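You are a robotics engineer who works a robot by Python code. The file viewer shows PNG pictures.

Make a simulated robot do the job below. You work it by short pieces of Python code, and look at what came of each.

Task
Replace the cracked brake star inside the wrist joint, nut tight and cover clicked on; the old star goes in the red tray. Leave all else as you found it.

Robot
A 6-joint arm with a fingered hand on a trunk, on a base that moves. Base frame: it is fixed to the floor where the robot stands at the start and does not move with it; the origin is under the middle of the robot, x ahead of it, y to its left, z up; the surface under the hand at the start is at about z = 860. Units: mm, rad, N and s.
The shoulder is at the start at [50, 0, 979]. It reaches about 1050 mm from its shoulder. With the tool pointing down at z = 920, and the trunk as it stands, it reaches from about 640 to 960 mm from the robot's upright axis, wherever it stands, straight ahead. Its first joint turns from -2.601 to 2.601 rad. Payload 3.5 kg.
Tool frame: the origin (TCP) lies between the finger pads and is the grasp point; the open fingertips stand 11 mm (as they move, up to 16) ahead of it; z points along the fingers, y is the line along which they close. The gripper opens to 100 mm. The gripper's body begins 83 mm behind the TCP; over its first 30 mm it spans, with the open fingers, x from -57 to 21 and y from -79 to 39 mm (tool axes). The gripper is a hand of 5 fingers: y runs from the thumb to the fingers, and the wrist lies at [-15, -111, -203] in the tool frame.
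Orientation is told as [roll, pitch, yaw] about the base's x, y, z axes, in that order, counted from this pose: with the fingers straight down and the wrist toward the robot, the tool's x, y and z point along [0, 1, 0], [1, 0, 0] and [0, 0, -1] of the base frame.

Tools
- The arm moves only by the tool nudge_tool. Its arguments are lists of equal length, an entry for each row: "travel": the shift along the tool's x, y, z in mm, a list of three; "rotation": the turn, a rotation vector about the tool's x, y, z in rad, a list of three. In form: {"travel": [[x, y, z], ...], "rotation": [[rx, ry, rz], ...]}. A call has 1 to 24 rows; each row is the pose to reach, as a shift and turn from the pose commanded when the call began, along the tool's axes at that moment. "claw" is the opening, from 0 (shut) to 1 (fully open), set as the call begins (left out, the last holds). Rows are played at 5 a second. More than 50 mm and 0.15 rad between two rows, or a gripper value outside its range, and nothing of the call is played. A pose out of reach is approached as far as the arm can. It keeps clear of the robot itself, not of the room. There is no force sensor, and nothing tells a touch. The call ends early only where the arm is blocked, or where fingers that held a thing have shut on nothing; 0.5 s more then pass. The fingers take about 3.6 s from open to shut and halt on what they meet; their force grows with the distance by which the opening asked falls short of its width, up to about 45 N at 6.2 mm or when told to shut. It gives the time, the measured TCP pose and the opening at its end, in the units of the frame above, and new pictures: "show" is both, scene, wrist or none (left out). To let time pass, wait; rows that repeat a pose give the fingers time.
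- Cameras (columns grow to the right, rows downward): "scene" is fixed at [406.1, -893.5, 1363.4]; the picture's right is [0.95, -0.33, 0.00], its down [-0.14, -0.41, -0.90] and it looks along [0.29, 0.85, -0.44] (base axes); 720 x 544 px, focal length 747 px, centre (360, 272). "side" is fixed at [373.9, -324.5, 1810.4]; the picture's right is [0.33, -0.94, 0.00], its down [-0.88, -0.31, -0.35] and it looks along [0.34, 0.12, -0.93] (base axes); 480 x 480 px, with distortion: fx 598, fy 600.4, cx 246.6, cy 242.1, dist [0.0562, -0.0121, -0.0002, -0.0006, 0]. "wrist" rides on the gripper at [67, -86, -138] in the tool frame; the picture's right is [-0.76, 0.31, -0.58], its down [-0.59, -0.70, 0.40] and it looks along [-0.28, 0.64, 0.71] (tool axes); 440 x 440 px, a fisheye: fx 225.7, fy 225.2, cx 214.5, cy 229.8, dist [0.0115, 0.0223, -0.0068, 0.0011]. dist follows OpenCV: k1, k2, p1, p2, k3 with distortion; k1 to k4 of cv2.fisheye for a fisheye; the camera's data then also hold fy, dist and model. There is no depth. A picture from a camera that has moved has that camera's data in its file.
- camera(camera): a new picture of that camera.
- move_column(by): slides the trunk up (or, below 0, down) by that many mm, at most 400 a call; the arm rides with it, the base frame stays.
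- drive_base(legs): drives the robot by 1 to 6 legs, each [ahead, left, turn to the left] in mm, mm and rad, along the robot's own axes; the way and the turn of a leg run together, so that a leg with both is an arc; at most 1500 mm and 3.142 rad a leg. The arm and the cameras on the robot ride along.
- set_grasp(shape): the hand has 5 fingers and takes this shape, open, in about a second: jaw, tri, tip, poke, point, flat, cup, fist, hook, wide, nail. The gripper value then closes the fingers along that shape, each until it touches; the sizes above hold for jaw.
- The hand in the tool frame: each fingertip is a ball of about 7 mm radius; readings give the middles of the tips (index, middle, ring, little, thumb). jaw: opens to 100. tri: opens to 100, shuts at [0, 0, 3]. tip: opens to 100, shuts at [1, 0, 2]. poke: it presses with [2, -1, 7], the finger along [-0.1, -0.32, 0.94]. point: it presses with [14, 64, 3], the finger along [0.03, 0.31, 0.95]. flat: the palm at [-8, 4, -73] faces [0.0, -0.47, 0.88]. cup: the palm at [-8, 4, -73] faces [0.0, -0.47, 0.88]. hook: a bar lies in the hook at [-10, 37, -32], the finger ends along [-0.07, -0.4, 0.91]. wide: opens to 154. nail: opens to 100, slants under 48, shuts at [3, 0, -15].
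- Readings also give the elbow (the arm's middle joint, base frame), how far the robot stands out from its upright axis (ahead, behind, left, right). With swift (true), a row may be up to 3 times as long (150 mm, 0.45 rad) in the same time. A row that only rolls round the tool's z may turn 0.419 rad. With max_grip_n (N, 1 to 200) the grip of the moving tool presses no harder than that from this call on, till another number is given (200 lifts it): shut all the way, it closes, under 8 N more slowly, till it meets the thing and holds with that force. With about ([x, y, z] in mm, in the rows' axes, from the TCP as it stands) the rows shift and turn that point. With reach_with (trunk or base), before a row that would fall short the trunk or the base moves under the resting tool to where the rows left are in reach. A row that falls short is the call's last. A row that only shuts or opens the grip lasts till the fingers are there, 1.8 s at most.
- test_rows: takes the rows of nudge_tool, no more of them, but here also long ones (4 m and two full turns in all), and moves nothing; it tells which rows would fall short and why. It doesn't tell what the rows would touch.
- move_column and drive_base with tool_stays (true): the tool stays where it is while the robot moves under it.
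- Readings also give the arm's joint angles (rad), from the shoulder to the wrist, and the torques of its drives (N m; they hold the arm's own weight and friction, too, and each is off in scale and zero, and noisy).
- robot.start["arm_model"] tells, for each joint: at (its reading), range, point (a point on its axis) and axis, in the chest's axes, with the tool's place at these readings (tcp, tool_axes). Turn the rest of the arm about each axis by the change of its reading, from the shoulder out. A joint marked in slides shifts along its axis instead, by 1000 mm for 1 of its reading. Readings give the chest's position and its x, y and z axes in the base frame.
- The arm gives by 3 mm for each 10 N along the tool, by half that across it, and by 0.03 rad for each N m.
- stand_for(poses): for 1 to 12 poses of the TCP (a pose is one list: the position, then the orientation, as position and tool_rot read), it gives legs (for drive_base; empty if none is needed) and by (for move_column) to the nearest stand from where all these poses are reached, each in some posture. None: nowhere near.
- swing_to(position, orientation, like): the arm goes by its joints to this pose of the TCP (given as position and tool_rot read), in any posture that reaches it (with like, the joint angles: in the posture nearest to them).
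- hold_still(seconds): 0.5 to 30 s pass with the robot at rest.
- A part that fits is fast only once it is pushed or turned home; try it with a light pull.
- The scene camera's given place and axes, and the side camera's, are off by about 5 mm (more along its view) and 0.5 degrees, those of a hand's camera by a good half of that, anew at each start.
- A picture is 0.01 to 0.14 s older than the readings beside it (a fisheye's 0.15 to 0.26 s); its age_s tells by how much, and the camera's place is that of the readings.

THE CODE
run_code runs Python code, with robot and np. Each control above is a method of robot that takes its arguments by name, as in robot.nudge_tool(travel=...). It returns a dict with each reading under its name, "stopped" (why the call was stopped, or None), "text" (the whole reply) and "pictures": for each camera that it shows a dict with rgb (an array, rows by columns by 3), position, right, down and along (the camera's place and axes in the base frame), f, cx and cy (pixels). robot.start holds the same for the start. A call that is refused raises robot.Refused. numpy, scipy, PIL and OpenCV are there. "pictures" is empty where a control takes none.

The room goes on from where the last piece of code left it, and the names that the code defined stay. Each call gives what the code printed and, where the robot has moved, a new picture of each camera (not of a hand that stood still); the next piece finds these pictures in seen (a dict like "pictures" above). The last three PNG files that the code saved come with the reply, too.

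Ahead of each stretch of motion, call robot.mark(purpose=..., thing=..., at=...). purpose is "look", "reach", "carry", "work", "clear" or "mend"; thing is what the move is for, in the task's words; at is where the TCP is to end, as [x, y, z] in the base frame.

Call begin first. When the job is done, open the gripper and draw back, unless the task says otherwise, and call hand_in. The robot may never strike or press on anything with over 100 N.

Request:
begin()

```text
The code runs in /workdir/runs/start0.
time: 0.0
position: [737.2, 85.0, 1070.3]
tool_rot: [-0.001, 0.0, 0.0]
grip_width: 99.9
shape: jaw
fingertips: [[5.9, 55.0, -0.3], [-10.7, 57.1, 3.9], [-27.8, 56.8, 0.0], [-43.2, 53.1, -21.2], [0.3, -58.3, 2.3]]
joint angles: [-0.119, 2.039, 0.0, 0.171, -0.072, -1.396, 0.108]
joint torques: [-0.31, 15.28, -0.08, 11.84, -0.1, 0.76, -0.08]
elbow: [538.4, 58.7, 1225.4]
trunk travel left (down, up): [-474.0, 236.0]
robot x, y, heading: [-0.3, -2.1, 0.004]
stands out: [808.0, 310.0, 310.0, 310.0]
chest position: [-0.5, 0.8, 979.7]
chest axes: [[1.0, 0.0, 0.0005], [0.0, 1.0, -0.0008], [-0.0005, 0.0008, 1.0]]
at 0 s; pictures: scene, wrist, side
```

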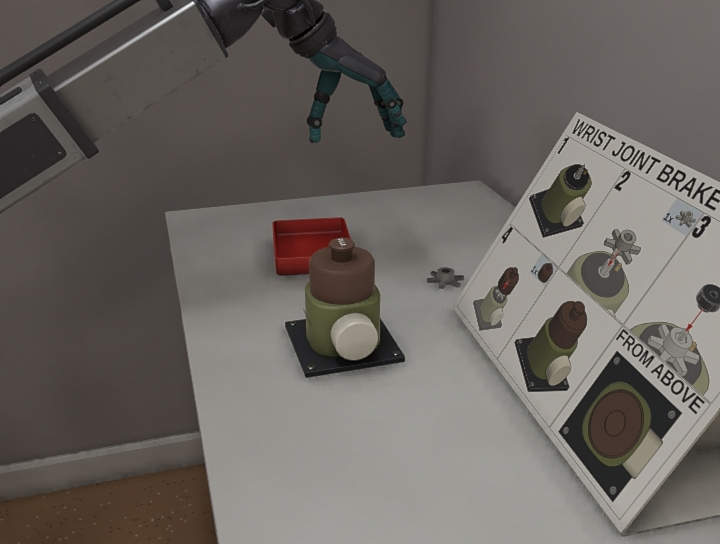

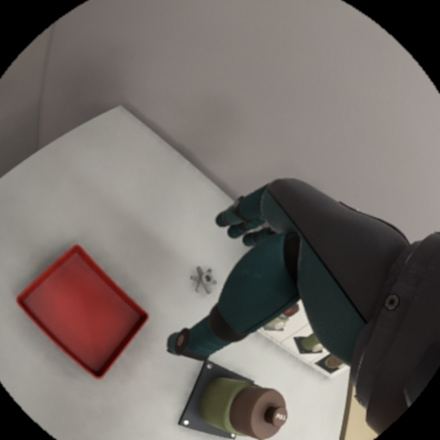

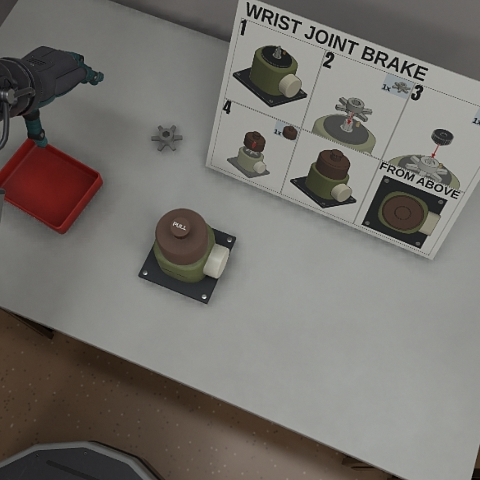

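```python
from PIL import Image
import cv2, json
S=robot.start
print(S.keys())
for k,v in S.items():
    if k not in('pictures','text'): print(k,v)
for c,p in S['pictures'].items():
    print(c,{k:v for k,v in p.items() if k!='rgb'})
def crop(p,box,s,name):
    im=Image.fromarray(p['rgb'] if isinstance(p,dict) else p).crop(box)
    im=im.resize((int(im.width*s),int(im.height*s)),Image.BICUBIC); im.save(name)
P=S['pictures']
crop(P['side'],(200,0,480,270),4,'a.png')
crop(P['scene'],(440,100,720,540),3,'b.png')
crop(P['scene'],(260,200,480,390),5,'c.png')
```

```text
dict_keys(['stopped', 'text', 'time', 'position', 'tool_rot', 'grip_width', 'shape', 'fingertips', 'joint angles', 'joint torques', 'elbow', 'trunk travel left (down, up)', 'robot x, y, heading', 'stands out', 'chest position', 'chest axes', 'pictures', 'arm_model'])
stopped None
time 0.0
position [737.2, 85.0, 1070.3]
tool_rot [-0.001, 0.0, 0.0]
grip_width 99.9
shape jaw
fingertips [[5.9, 55.0, -0.3], [-10.7, 57.1, 3.9], [-27.8, 56.8, 0.0], [-43.2, 53.1, -21.2], [0.3, -58.3, 2.3]]
joint angles [-0.119, 2.039, 0.0, 0.171, -0.072, -1.396, 0.108]
joint torques [-0.31, 15.28, -0.08, 11.84, -0.1, 0.76, -0.08]
elbow [538.4, 58.7, 1225.4]
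trunk travel left (down, up) [-474.0, 236.0]
robot x, y, heading [-0.3, -2.1, 0.004]
stands out [808.0, 310.0, 310.0, 310.0]
chest position [-0.5, 0.8, 979.7]
chest axes [[1.0, 0.0, 0.0005], [0.0, 1.0, -0.0008], [-0.0005, 0.0008, 1.0]]
arm_model {'at': [-0.11851, 2.0382, 0.0, 0.17052, -0.07226, -1.39626, 0.10751], 'range': [[-2.56563, 2.56563], [0.66323, 2.40855], [0.0, 0.0], [0.0, 0.33161], [-2.86234, 2.86234], [-2.00713, 2.00713], [-3.00197, 3.00197]], 'point': [[50.5, -0.7, -129.7], [50.5, -0.8, 0.3], [369.8, 37.1, 162.3], [538.8, 57.1, 248.1], [538.8, 57.1, 248.1], [627.4, 67.6, 293.1], [666.5, 67.7, 241.2]], 'axis': [[-0.0005, 0.0008, -1.0], [0.1182, -0.993, -0.0009], [0.0, 0.0, 0.0], [0.8867, 0.1052, 0.4502], [0.8867, 0.1052, 0.4502], [0.0856, -0.9943, 0.0636], [0.6014, 0.0007, -0.7989]], 'slides': [False, False, False, True, False, False, False], 'tcp': [738.5, 82.8, 90.2], 'tool_axes': [[0.0001, 1.0, 0.0009], [1.0, -0.0001, -0.0005], [-0.0005, 0.0009, -1.0]]}
scene {'position': array([ 406.1, -893.5, 1363.4]), 'right': array([ 0.9452, -0.3266,  0.    ]), 'down': array([-0.1434, -0.415 , -0.8984]), 'along': array([ 0.2934,  0.8492, -0.4391]), 'f': 747.3, 'cx': 360.0, 'cy': 272.0, 'age_s': 0.03}
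wrist {'position': array([ 649.8,  151.4, 1207.8]), 'right': array([ 0.3071, -0.7565,  0.5774]), 'down': array([-0.7023, -0.5895, -0.3991]), 'along': array([ 0.6423, -0.283 , -0.7123]), 'f': 225.7, 'cx': 214.5, 'cy': 229.8, 'fy': 225.2, 'dist': array([ 0.0115,  0.0223, -0.0068,  0.0011]), 'model': 'fisheye', 'age_s': 0.235}
side {'position': array([ 373.9, -324.5, 1810.4]), 'right': array([ 0.3303, -0.9439,  0.    ]), 'down': array([-0.8824, -0.3088, -0.355 ]), 'along': array([ 0.3351,  0.1173, -0.9349]), 'f': 598.0, 'cx': 246.6, 'cy': 242.1, 'fy': 600.4, 'dist': array([ 0.0562, -0.0121, -0.0002, -0.0006,  0.    ]), 'model': 'radial', 'age_s': 0.046}
at 0 s; pictures: a.png, b.png, c.png
```

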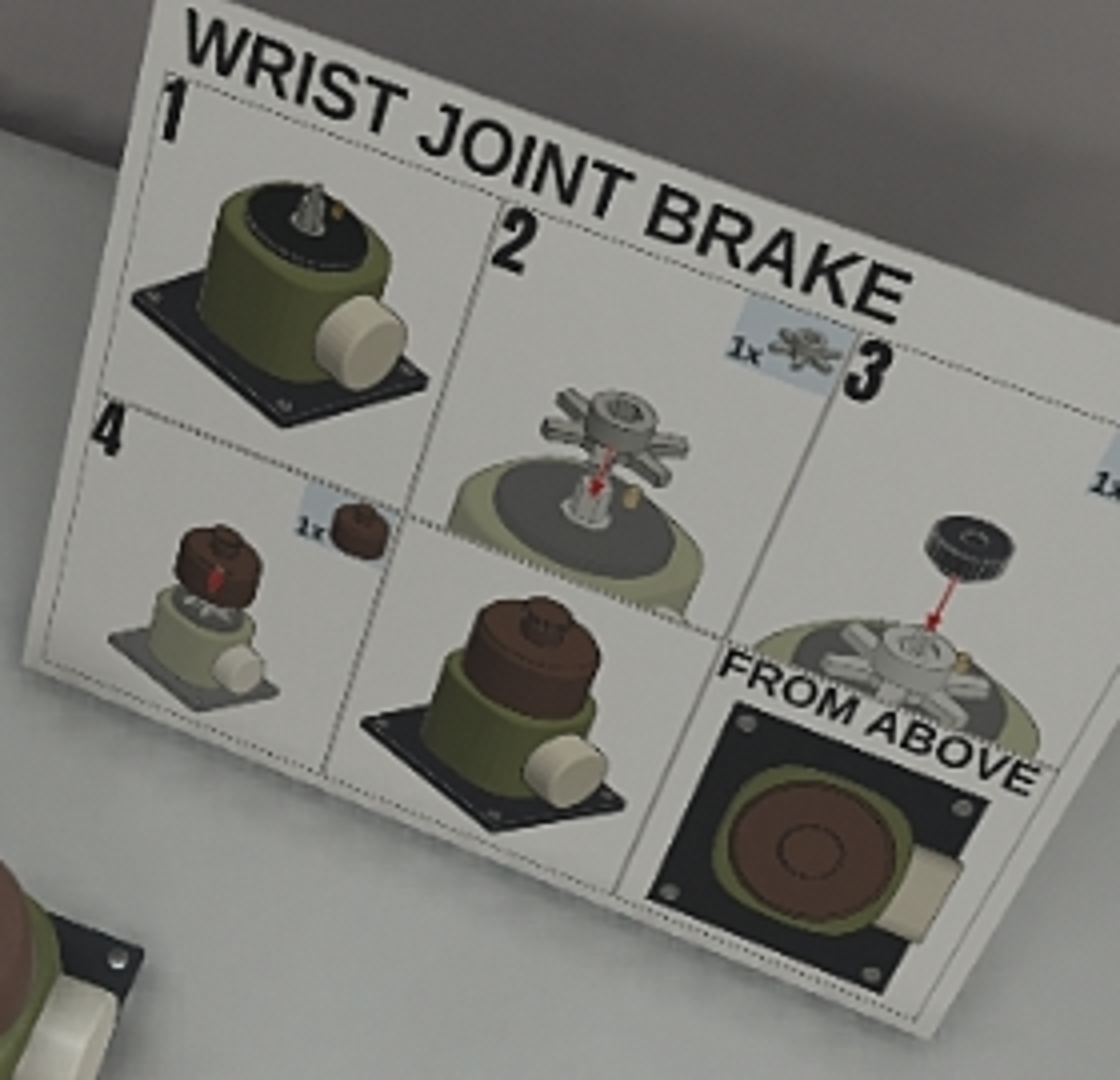

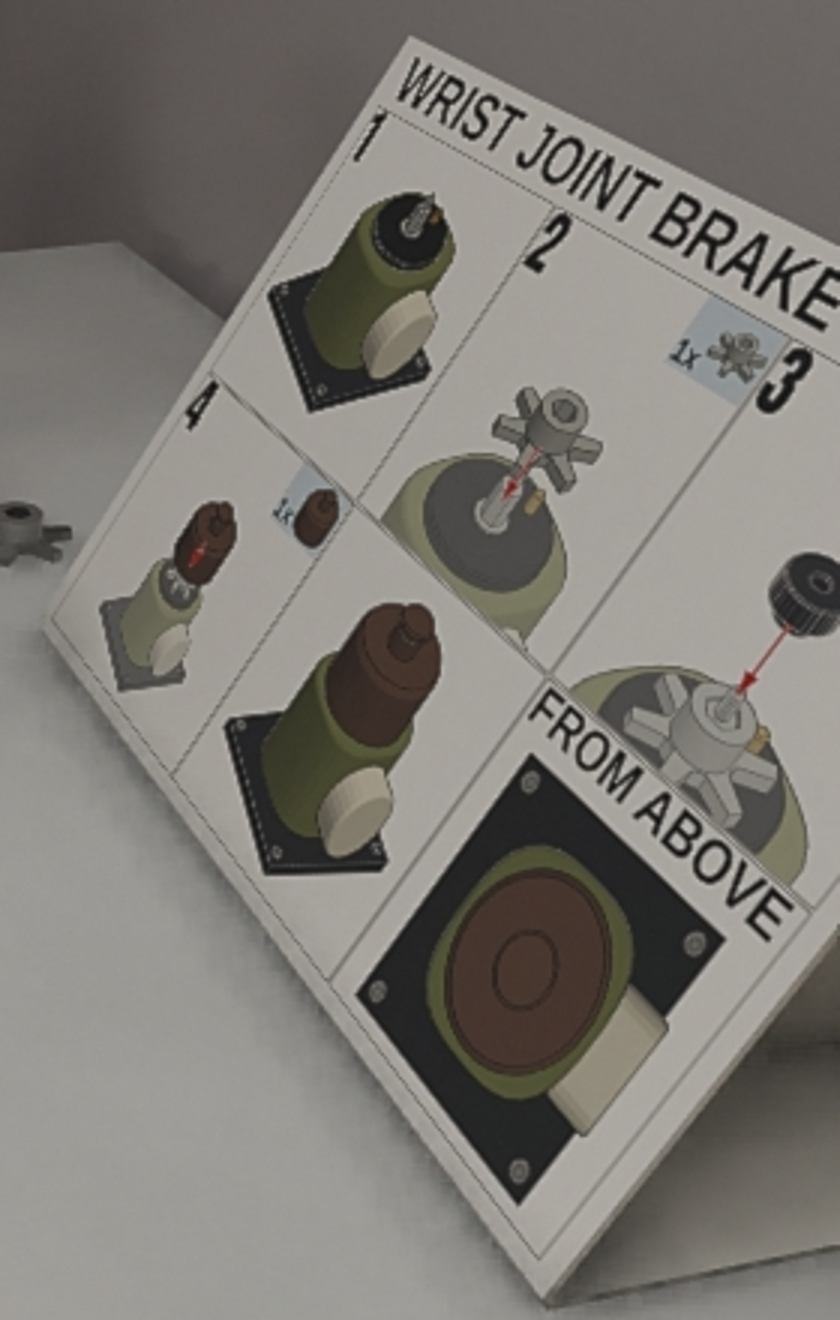

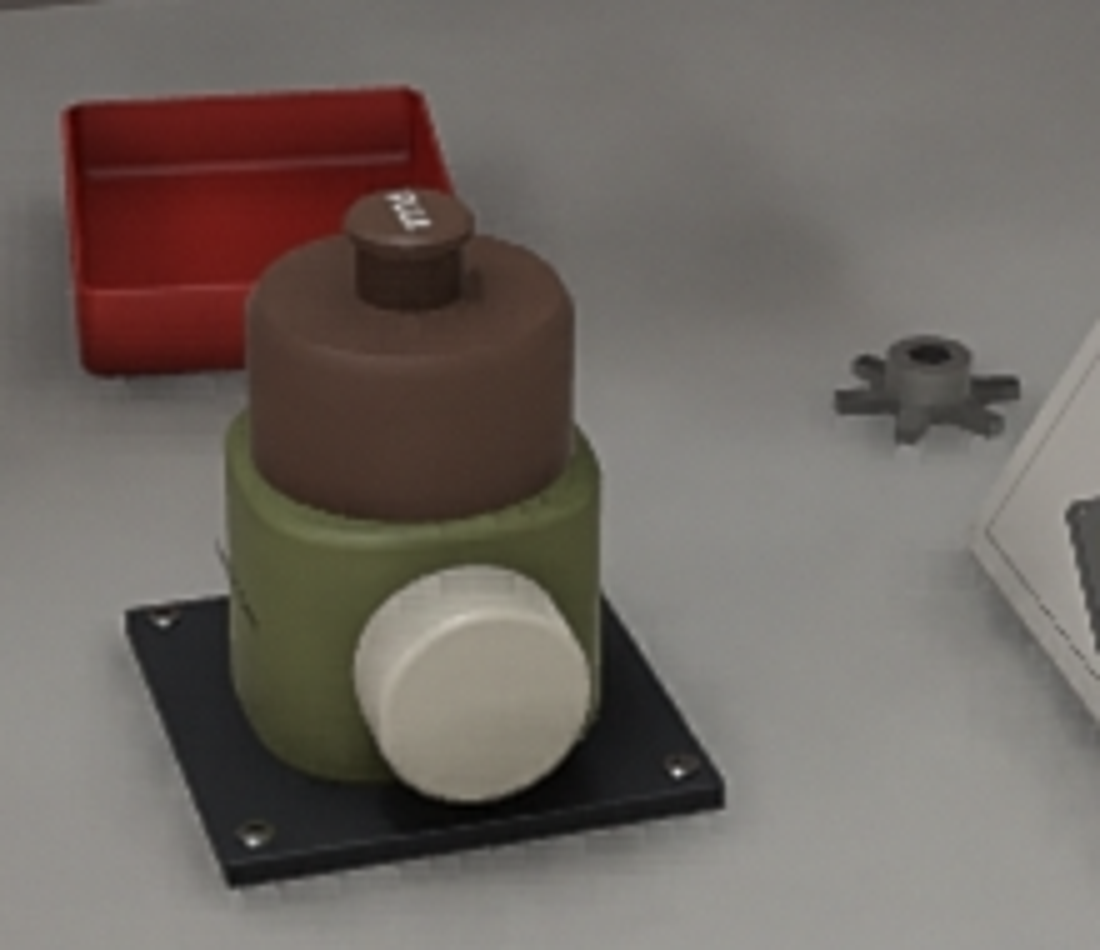

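```python
from scipy.spatial.transform import Rotation as Rot
from scipy.optimize import least_squares
np.set_printoptions(precision=3,suppress=True,linewidth=150)
def KD(p):
    K=np.array([[p['f'],0,p['cx']],[0,p.get('fy',p['f']),p['cy']],[0,0,1.]])
    return K,np.array(p.get('dist',np.zeros(5)),float)
def Rc(p):
    R=np.array([p['right'],p['down'],p['along']],float).T
    u,s,vt=np.linalg.svd(R); return u@vt
def proj(p,X):
    X=np.atleast_2d(np.array(X,float)); K,D=KD(p)
    Xc=(X-np.array(p['position']))@Rc(p)
    if p.get('model')=='fisheye':
        r=np.hypot(Xc[:,0],Xc[:,1]); th=np.arctan2(r,Xc[:,2])
        td=th*(1+D[0]*th**2+D[1]*th**4+D[2]*th**6+D[3]*th**8)
        s=td/np.maximum(r,1e-9)
        return np.c_[K[0,0]*Xc[:,0]*s+K[0,2],K[1,1]*Xc[:,1]*s+K[1,2]]
    uv,_=cv2.projectPoints(Xc.reshape(-1,1,3),np.zeros(3),np.zeros(3),K,D)
    return uv.reshape(-1,2)
def ray(p,uv):
    K,D=KD(p); a=np.array(uv,float).reshape(1,1,2)
    n=(cv2.fisheye.undistortPoints(a,K,D) if p.get('model')=='fisheye' else cv2.undistortPoints(a,K,D)).ravel()
    d=Rc(p)@np.array([n[0],n[1],1]); return np.array(p['position'],float),d/np.linalg.norm(d)
def onz(p,uv,z):
    o,d=ray(p,uv); return o+d*(z-o[2])/d[2]
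def tri(*obs):
    A=np.zeros((3,3));b=np.zeros(3)
    for p,uv in obs:
        o,d=ray(p,uv); M=np.eye(3)-np.outer(d,d); A+=M;b+=M@o
    X=np.linalg.solve(A,b)
    return X,[ (proj(p,X)[0]-np.array(uv)).round(1).tolist() for p,uv in obs]
def avg(cam,n=8):
    ims=[]
    for i in range(n):
        r=robot.camera(camera=cam); p=r['pictures'][cam]; ims.append(p['rgb'].astype(float))
    q=dict(p); q['rgb']=np.mean(ims,0).round().astype(np.uint8); q['sd']=np.std(ims,0).mean(); q['flt']=np.mean(ims,0)
    return q
from PIL import ImageDraw
def view(p,box,s,name,pts=None,lines=None,gain=1.0,gamma=1.0,grid=10):
    a=p['rgb'].astype(float)/255
    a=(np.clip(a*gain,0,1)**gamma*255).astype(np.uint8)
    im=Image.fromarray(a).crop(box); im=im.resize((int(im.width*s),int(im.height*s)),Image.BICUBIC)
    d=ImageDraw.Draw(im)
    T=lambda u,v:((u+.5-box[0])*s,(v+.5-box[1])*s)
    if grid:
        for u in range((box[0]//grid+1)*grid,box[2],grid):
            x=T(u,0)[0]; d.line([x,0,x,8],fill='yellow'); d.text((x-8,9),str(u),fill='yellow')
        for v in range((box[1]//grid+1)*grid,box[3],grid):
            y=T(0,v)[1]; d.line([0,y,8,y],fill='yellow'); d.text((10,y-5),str(v),fill='yellow')
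    if pts is not None:
        for u,v in np.atleast_2d(pts):
            x,y=T(u,v); d.line([x-5,y,x+5,y],fill='red'); d.line([x,y-5,x,y+5],fill='red')
    for L in (lines or []):
        d.line([T(u,v) for u,v in L],fill='cyan')
    if name: im.save(name)
    return im
A0={c:avg(c) for c in ('scene','side','wrist')}
print([A0[c]['sd'] for c in A0])
view(A0['side'],(130,195,250,315),8,'a.png')
view(A0['scene'],(275,225,415,385),7,'b.png')
view(A0['wrist'],(165,345,305,440),7,'c.png')
```

```text
[np.float64(0.6909003728851093), np.float64(0.6909079855309217), np.float64(5.103524134022549)]
at 0 s; pictures: a.png, b.png, c.png
```

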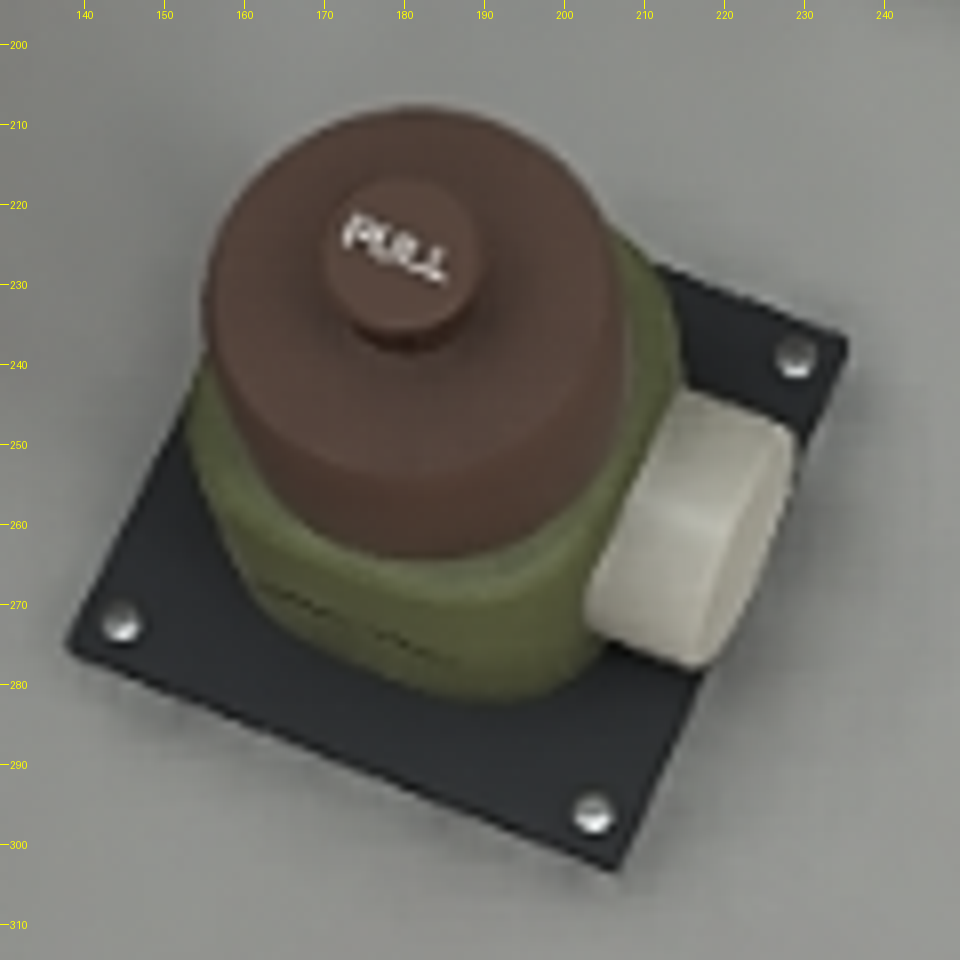

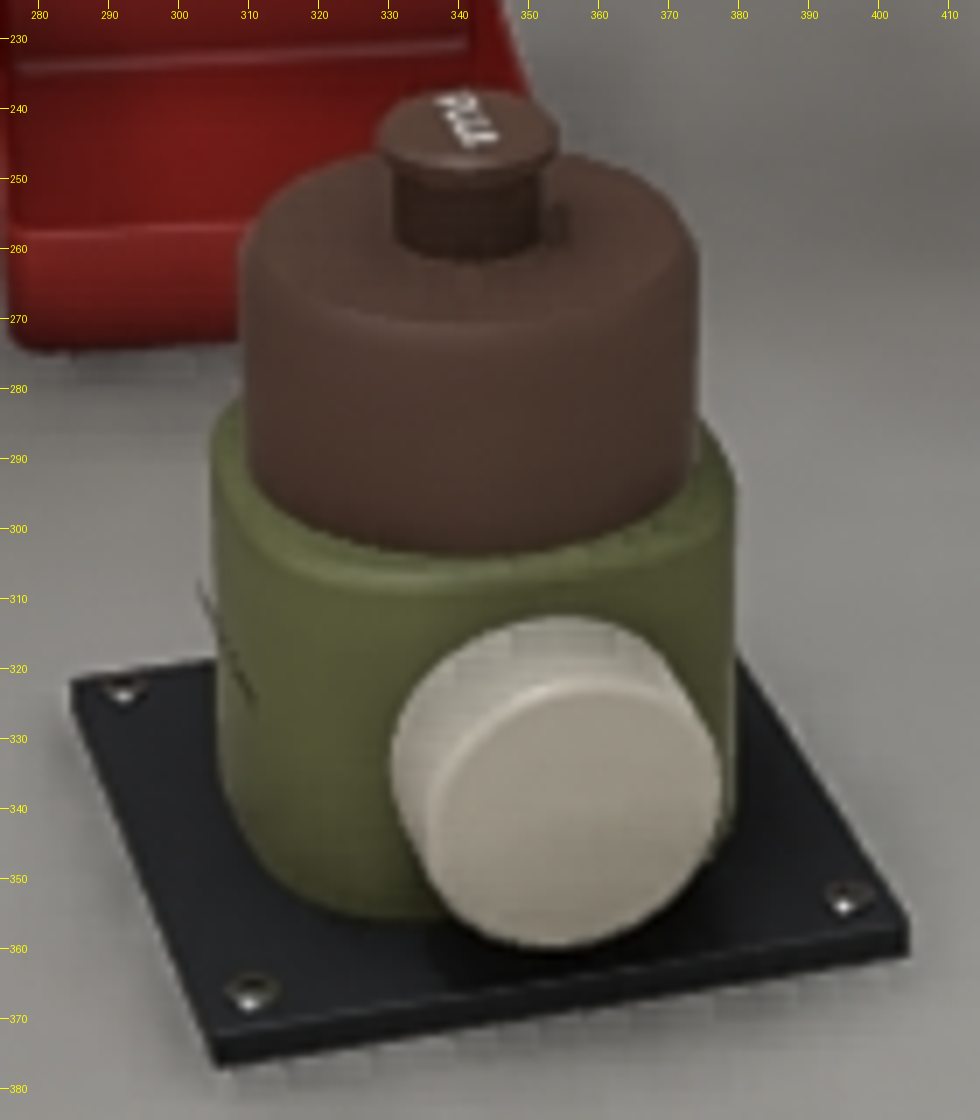

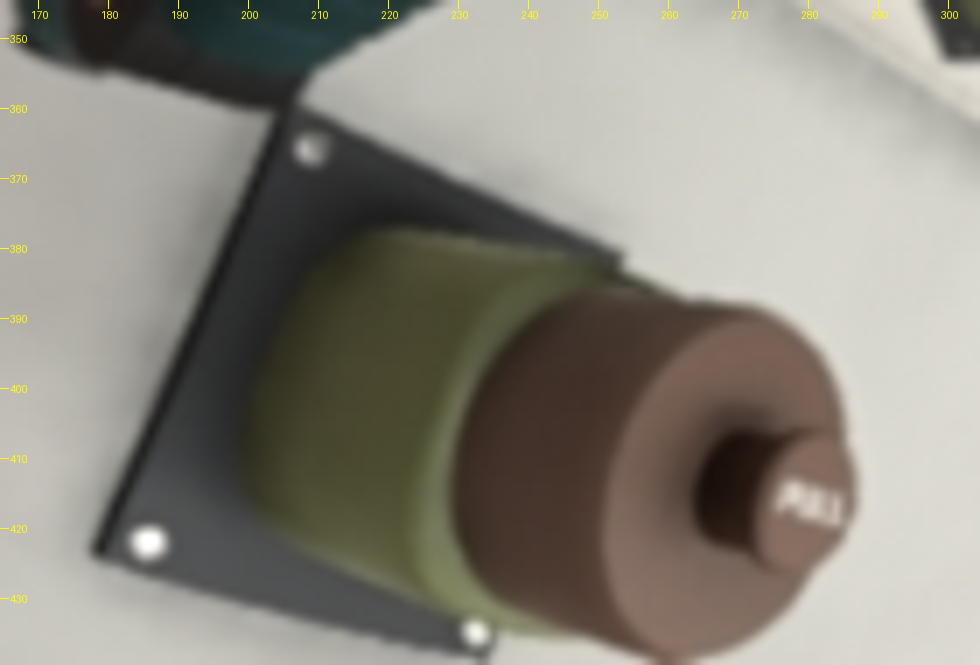

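```python
def hcat(ims,name):
    W=sum(i.width for i in ims);H=max(i.height for i in ims)
    o=Image.new('RGB',(W,H));x=0
    for i in ims:o.paste(i,(x,0));x+=i.width
    o.save(name)
R0=np.array([[0,1,0],[1,0,0],[0,0,-1.]]).T
def Rtool(rpy): return Rot.from_euler('xyz',rpy).as_matrix()@R0
def tips(r): return np.array(r['position'])+np.array(r['fingertips'])@Rtool(r['tool_rot']).T
hcat([view(A0['side'],(142,112,192,162),10,None),view(A0['scene'],(420,252,470,302),10,None),view(A0['wrist'],(178,255,228,305),10,None)],'a.png')
T=tips(S);print(T)
hcat([view(A0['side'],(10,50,120,160),6,None,proj(A0['side'],T),gamma=.7),view(A0['scene'],(295,55,415,165),6,None,proj(A0['scene'],T),gamma=.7)],'b.png')
view(A0['wrist'],(150,180,310,370),5,'c.png',proj(A0['wrist'],T),gamma=.7)
sc,sd,wr=A0['scene'],A0['side'],A0['wrist']
for n,o in dict(knob=[(sc,(341.2,242.5)),(sd,(179.6,226)),(wr,(280,416.3))],
  s1=[(sc,(292.2,322.5)),(sd,(144.6,272.2)),(wr,(185.7,422))],
  s2=[(sc,(310.3,366)),(sd,(203.6,296.2)),(wr,(232.6,434.8))],
  s3=[(sc,(395.3,352.6)),(sd,(228.9,239.1))],
  star=[(sc,(445.3,270.3)),(sd,(166,135)),(wr,(207,278))]).items():
    print(n,tri(*o),tri(*o[:2]))
```

```text
[[ 792.2     90.9   1070.594]
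 [ 794.3     74.296 1066.411]
 [ 794.      57.2   1070.328]
 [ 790.3     41.821 1091.543]
 [ 678.9     85.298 1068.   ]]
knob (array([ 650.296, -120.792, 1004.534]), [[0.6, 1.4], [-2.5, 1.8], [2.6, -1.8]]) (array([ 650.621, -123.915, 1008.339]), [[1.7, -0.6], [-0.7, 1.3]])
s1 (array([600.181, -65.62 , 876.717]), [[1.1, 0.0], [-1.8, 1.8], [1.4, -1.0]]) (array([600.83 , -67.643, 878.615]), [[1.9, -0.6], [-0.7, 1.4]])
s2 (array([ 594.781, -170.404,  874.929]), [[0.8, 0.4], [-1.9, 1.6], [1.4, -1.0]]) (array([ 595.413, -172.59 ,  877.554]), [[1.8, -0.6], [-0.6, 1.2]])
s3 (array([ 701.183, -177.463,  877.387]), [[1.8, -0.6], [-0.7, 1.2]]) (array([ 701.183, -177.463,  877.387]), [[1.8, -0.6], [-0.7, 1.2]])
star (array([845.696,  -4.44 , 883.026]), [[0.1, 1.4], [-2.0, 1.7], [2.2, -1.8]]) (array([845.652,  -7.791, 887.647]), [[1.2, -0.5], [-0.6, 0.9]])
at 0 s; pictures: a.png, b.png, c.png
```

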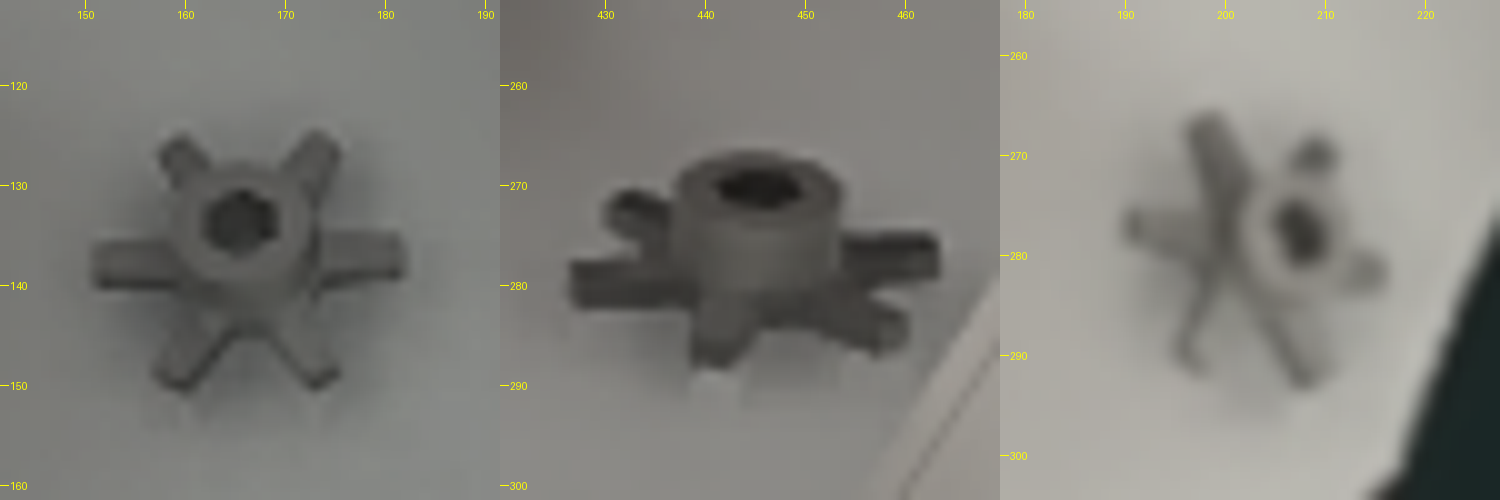

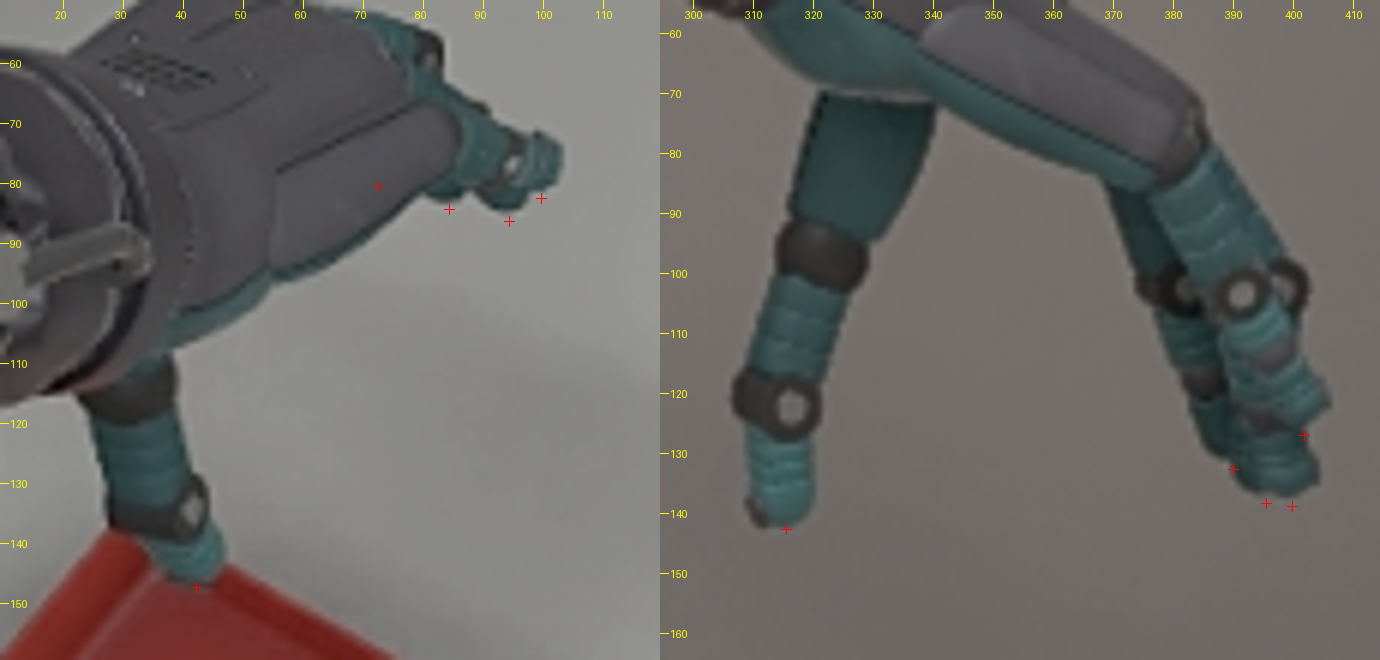

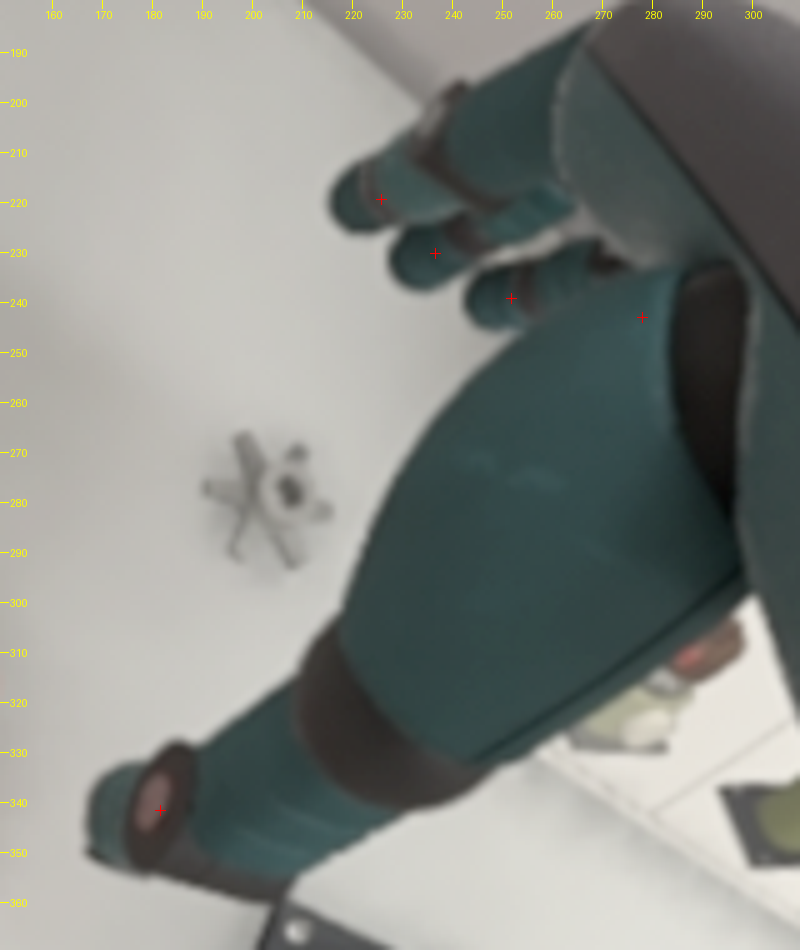

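```python
def grid(ims,ncol,name):
    w=max(i.width for i in ims);h=max(i.height for i in ims);nr=(len(ims)+ncol-1)//ncol
    o=Image.new('RGB',(w*ncol,h*nr))
    for k,i in enumerate(ims):o.paste(i,((k%ncol)*w,(k//ncol)*h))
    o.save(name)
def around(p,uv,h=15,s=10,**k):
    u,v=int(round(uv[0])),int(round(uv[1])); return view(p,(u-h,v-h,u+h,v+h),s,None,grid=k.pop('grid',5),**k)
grid([around(sc,uv) for uv in [(166,212),(480,180),(455,308),(622,534),(577,113),(274,221),(343,218),(276,258)]],4,'a.png')
grid([around(sd,uv) for uv in [(206,166),(432,259),(103,180),(63,232),(30,138),(92,80),(42,142),(239,3)]],4,'b.png')
grid([around(wr,uv) for uv in [(121,106),(331,377),(77,245),(149,317),(100,378),(17,299),(254,330),(222,220)]],4,'c.png')
```

```text
at 0 s; pictures: a.png, b.png, c.png
```

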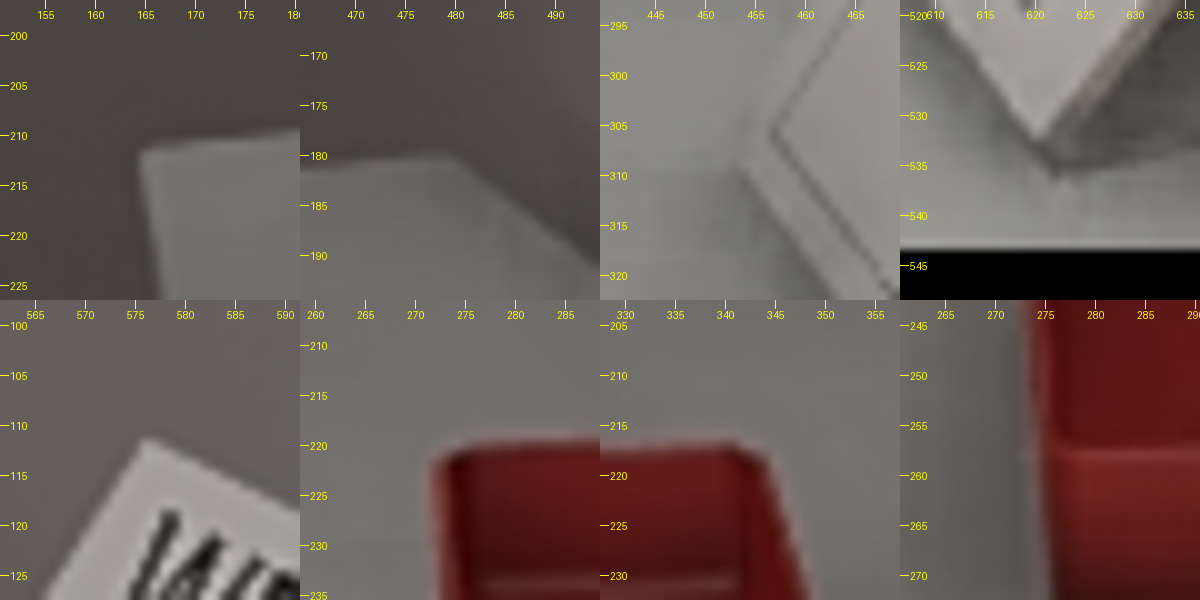

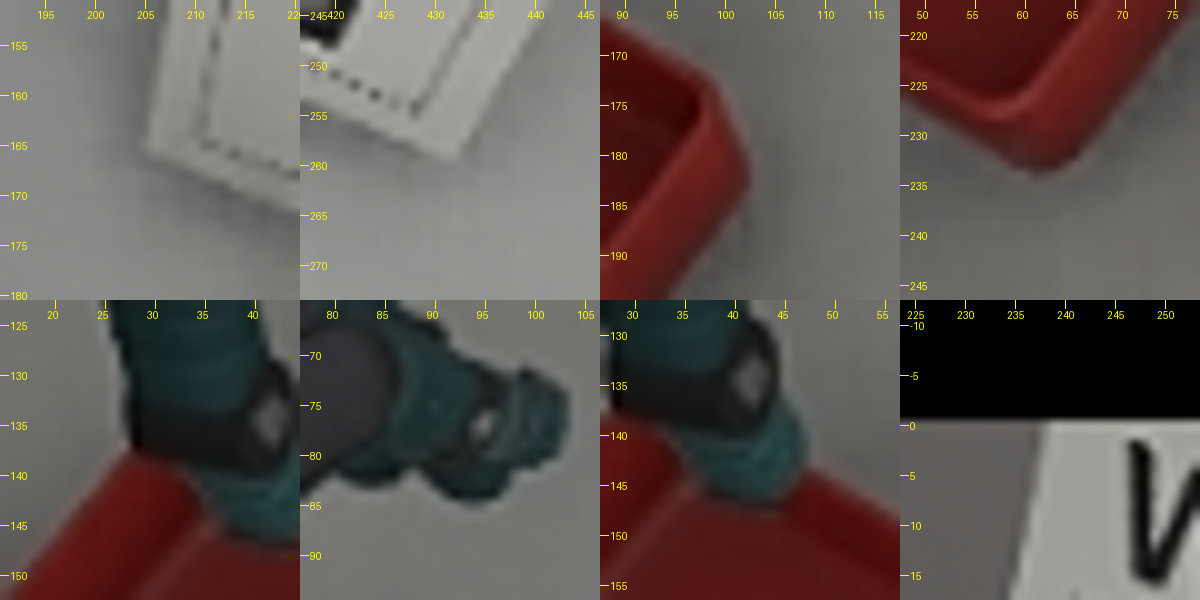

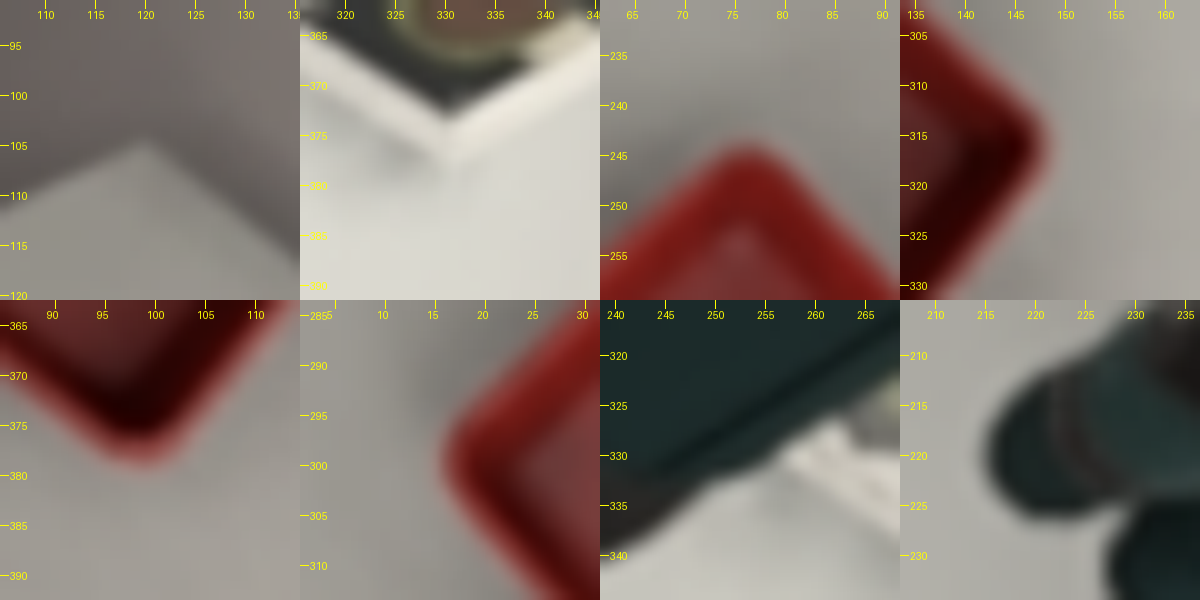

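```python
def corr(p,d):
    q=dict(p); R=Rc(p); R2=R@Rot.from_rotvec(d[3:6]).as_matrix()
    q['position']=np.array(p['position'])+R@d[:3]; q['right'],q['down'],q['along']=R2.T; return q
VIEWS={'sc':(sc,'scene'),'sd':(sd,'side'),'w0':(wr,'wrist')}
OBS=[] # (point, view, uv, sigma)
def ob(n,sig=.5,**k):
    for v,uv in k.items(): OBS.append((n,v,uv,sig))
ob('knob',sc=(341.2,242.7),sd=(179.6,226),w0=(280,416.3))
ob('s1',sc=(292.2,322.5),sd=(144.6,272.2),w0=(185.7,422))
ob('s2',sc=(310.3,366),sd=(203.6,296.2),w0=(232.6,434.8))
ob('s3',sc=(395.3,352.6),sd=(228.9,239.1))
ob('star',sc=(445.3,270.3),sd=(165.5,133.7),w0=(207.4,277.9),sig=.3)
ob('tc',sc=(479.5,179.9),w0=(120,104.5),sig=.8)
ob('b1',sc=(456.6,305.8),sd=(210.4,164.6),sig=.7)
ob('b2',sc=(620.1,532.5),sd=(432.3,259.7),w0=(330.5,377.8),sig=.7)
ob('p1',sc=(284.5,321.7),sd=(137.5,275),w0=(179.3,424),sig=.8)
ob('p3',sc=(404.4,355.9),sd=(235.5,236.5),w0=(253.7,380.8),sig=.8)
KNOWN=[] # (X, view, uv, sigma)
T=tips(S)
KNOWN+=[(T[4],'sc',(314.5,136.7),1.),(T[4],'sd',(41.5,141.5),1.),(T[1],'sd',(93.7,79.7),1.),(T[0],'sd',(84,78.2),1.),(T[2],'sd',(98.4,76.5),1.),
        (T[0],'w0',(222.6,219),1.),(T[1],'w0',(234.2,230.6),1.),(T[2],'w0',(249,238.5),1.)]
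CAL={c:np.zeros(6) for c in('scene','side','wrist')}
EXTRA=lambda X:[(X['s1'][2]-X['s2'][2])/.2,(X['s1'][2]-X['s3'][2])/.2,(X['p1'][2]-X['p3'][2])/.2,(X['tc'][2]-860)/5]
def bundle(verbose=True):
    names=sorted({o[0] for o in OBS}); wv=[v for v in VIEWS if VIEWS[v][1]=='wrist']
    X0=[]
    for n in names:
        oo=[(VIEWS[v][0],uv) for m,v,uv,s in OBS if m==n]
        X0.append(tri(*oo)[0] if len(oo)>1 else onz(*oo[0],870))
    x0=np.r_[np.zeros(18+6*len(wv)),np.ravel(X0)]
    def unpack(x):
        C={'scene':x[:6],'side':x[6:12],'wrist':x[12:18]}
        Dv={v:x[18+6*i:24+6*i] for i,v in enumerate(wv)}
        X={n:x[18+6*len(wv)+3*i:][:3] for i,n in enumerate(names)}
        V={v:corr(p,C[c]+Dv.get(v,0)) for v,(p,c) in VIEWS.items()}
        return C,Dv,X,V
    def res(x):
        C,Dv,X,V=unpack(x); r=[]
        r+=list(C['scene']/[4,4,7,.007,.007,.007])+list(C['side']/[4,4,7,.007,.007,.007])+list(C['wrist']/[2.2,2.2,3.5,.004,.004,.004])
        for v in wv:r+=list(Dv[v]/[.3,.3,.3,.001,.001,.001])
        for n,v,uv,s in OBS:r+=list((proj(V[v],X[n])[0]-uv)/s)
        for P_,v,uv,s in KNOWN:r+=list((proj(V[v],P_)[0]-uv)/s)
        return np.r_[r,EXTRA(X)]
    sol=least_squares(res,x0,x_scale='jac')
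    C,Dv,X,V=unpack(sol.x); cov=np.linalg.inv(sol.jac.T@sol.jac); sg=unpack(np.sqrt(np.diag(cov)))[2]
    CAL.update(C)
    if verbose:
        print('cost',sol.cost,len(sol.fun)-len(x0));print(C)
        for n in names:print(n,X[n].round(1),sg[n].round(1),[(v,(proj(V[v],X[n])[0]-uv).round(1).tolist()) for m,v,uv,s in OBS if m==n])
        print([(v,(proj(V[v],P_)[0]-uv).round(1).tolist()) for P_,v,uv,s in KNOWN])
    return X,V
X,V=bundle()
def cal(p,c): return corr(p,CAL[c])
```

```text
cost 83.27870385588821 44
{'scene': array([-0.655, -0.343, 10.44 , -0.003, -0.001, -0.004]), 'side': array([-5.276,  2.081,  2.826, -0.003,  0.001, -0.014]), 'wrist': array([ 2.249,  0.523, -2.487,  0.004, -0.003, -0.   ])}
b1 [816.2 -96.5 876.7] [1.7 1.9 2.2] [('sc', [-0.1, 0.0]), ('sd', [0.1, -0.1])]
b2 [ 780.  -501.9  870.1] [2.1 2.8 2.3] [('sc', [0.3, 0.0]), ('sd', [-0.6, 0.5]), ('w0', [0.5, -0.1])]
knob [ 647.4 -121.1 1003.4] [1.  1.2 1.2] [('sc', [-0.2, -0.0]), ('sd', [0.1, -0.1]), ('w0', [-0.0, -0.1])]
p1 [589.7 -57.9 873. ] [1.3 1.4 1.7] [('sc', [0.2, -0.2]), ('sd', [0.6, -0.3]), ('w0', [-0.7, 0.6])]
p3 [ 706.1 -183.7  873. ] [1.4 1.7 1.7] [('sc', [-0.0, -0.0]), ('sd', [-0.1, 0.3]), ('w0', [0.1, -0.4])]
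s1 [597.3 -66.7 874.7] [1.2 1.2 1.6] [('sc', [-0.2, 0.2]), ('sd', [0.2, -0.2]), ('w0', [-0.2, -0.1])]
s2 [ 592.6 -171.2  874.6] [1.3 1.5 1.6] [('sc', [-0.2, 0.1]), ('sd', [-0.1, -0.2]), ('w0', [0.3, 0.0])]
s3 [ 697.7 -175.3  874.6] [1.3 1.5 1.6] [('sc', [0.1, -0.2]), ('sd', [0.1, 0.2])]
star [842.4  -2.6 882.4] [1.1 0.9 1.5] [('sc', [-0.2, -0.2]), ('sd', [0.5, 0.2]), ('w0', [-0.3, -0.3])]
tc [1095.   379.4  865.7] [4.  4.3 3. ] [('sc', [0.3, 0.1]), ('w0', [-0.4, 0.2])]
[('sc', [2.7, 2.4]), ('sd', [4.5, -0.4]), ('sd', [-4.7, -1.1]), ('sd', [-6.9, -3.7]), ('sd', [0.6, 4.2]), ('w0', [1.2, 0.9]), ('w0', [0.4, 0.0]), ('w0', [0.7, 1.0])]
at 0 s; pictures: none, as the robot has not moved
```

```python
KNOWN[:]=[(T[4],'sc',(314.5,136.7),1.),(T[4],'sd',(41.5,141.5),1.),(T[2],'sd',(93.7,79.7),1.),(T[1],'sd',(84,78.2),1.),(T[3],'sd',(98.4,76.5),1.),
        (T[0],'w0',(222.6,219),1.),(T[1],'w0',(234.2,230.6),1.),(T[2],'w0',(249,238.5),1.)]
X,V=bundle()
def circ(c,r,z,n=49):
    t=np.linspace(0,2*np.pi,n); return np.c_[c[0]+r*np.cos(t),c[1]+r*np.sin(t),np.full(n,z)]
J=X['knob'][:2]; print('plate centre',(X['s1']+X['s3'])/2,(X['p1']+X['p3'])/2)
zt=X['knob'][2]
M=[circ(J,15,zt-.5),circ(J,12.5,zt-19),circ(J,38.5,zt-22),circ(J,38.5,zt-64)]
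hcat([view(V['sc'],(295,225,395,325),6,None,lines=[proj(V['sc'],m) for m in M],gamma=.7),view(V['w0'],(210,360,300,440),6,None,lines=[proj(V['w0'],m) for m in M]),view(V['sd'],(145,195,225,275),6,None,lines=[proj(V['sd'],m) for m in M])],'a.png')
for uv in [(77,245),(148,316),(99,378),(17,299)]: print('tray',onz(V['w0'],uv,892))
for uv in [(272,218),(344,217),(275,258)]: print('tray',onz(V['sc'],uv,892))
for uv in [(164.3,211.5),(215,543)]: print('edge',onz(V['sc'],uv,863))
print('board top',onz(V['sc'],(576,111.2),1100))
```

```text
cost 4.468269199350358 44
{'scene': array([-1.35 ,  2.757,  1.026, -0.005,  0.002,  0.   ]), 'side': array([-0.373,  1.735,  1.722, -0.006,  0.002, -0.005]), 'wrist': array([ 2.297,  0.03 ,  0.404, -0.   ,  0.001, -0.001])}
b1 [ 817.7 -103.2  873.1] [1.7 1.9 2.2] [('sc', [-0.1, 0.0]), ('sd', [0.1, -0.1])]
b2 [ 779.2 -510.4  866.4] [2.1 2.8 2.4] [('sc', [-0.0, 0.0]), ('sd', [0.1, -0.2]), ('w0', [-0.1, 0.3])]
knob [ 648.4 -126.2 1000.5] [1.  1.2 1.2] [('sc', [-0.1, 0.1]), ('sd', [-0.2, 0.0]), ('w0', [0.2, -0.2])]
p1 [590.4 -61.9 869.2] [1.3 1.4 1.7] [('sc', [0.3, -0.2]), ('sd', [0.4, -0.0]), ('w0', [-0.5, 0.5])]
p3 [ 706.8 -189.6  869.2] [1.4 1.7 1.7] [('sc', [0.0, 0.0]), ('sd', [-0.1, 0.2]), ('w0', [0.1, -0.2])]
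s1 [598.  -70.9 871. ] [1.2 1.2 1.6] [('sc', [-0.1, 0.2]), ('sd', [0.0, -0.0]), ('w0', [-0.0, -0.1])]
s2 [ 592.6 -176.1  871. ] [1.3 1.5 1.6] [('sc', [-0.1, 0.1]), ('sd', [-0.1, -0.1]), ('w0', [0.2, -0.1])]
s3 [ 698.3 -181.2  871. ] [1.3 1.5 1.6] [('sc', [0.0, -0.2]), ('sd', [0.1, 0.1])]
star [845.5  -7.8 877.6] [1.1 0.9 1.5] [('sc', [0.0, -0.0]), ('sd', [-0.0, 0.0]), ('w0', [-0.0, 0.0])]
tc [1101.3  376.4  860.2] [4.  4.3 3. ] [('sc', [0.0, -0.0]), ('w0', [-0.1, 0.0])]
[('sc', [0.3, 0.0]), ('sd', [-0.4, -0.3]), ('sd', [-0.0, 0.5]), ('sd', [-0.4, 0.0]), ('sd', [0.6, -0.1]), ('w0', [0.4, 0.2]), ('w0', [-0.3, -0.5]), ('w0', [0.2, 0.6])]
plate centre [ 648.148 -126.057  870.976] [ 648.612 -125.751  869.223]
tray [754.82  203.278 892.   ]
tray [726.564  63.589 892.   ]
tray [616.457  86.035 892.   ]
tray [645.282 225.427 892.   ]
tray [644.612 237.93  892.   ]
tray [758.517 203.201 892.   ]
tray [613.307  84.783 892.   ]
edge [484.075 401.1   863.   ]
edge [ 442.876 -402.881  863.   ]
board top [1027.326  -18.676 1100.   ]
at 0 s; pictures: a.png
```

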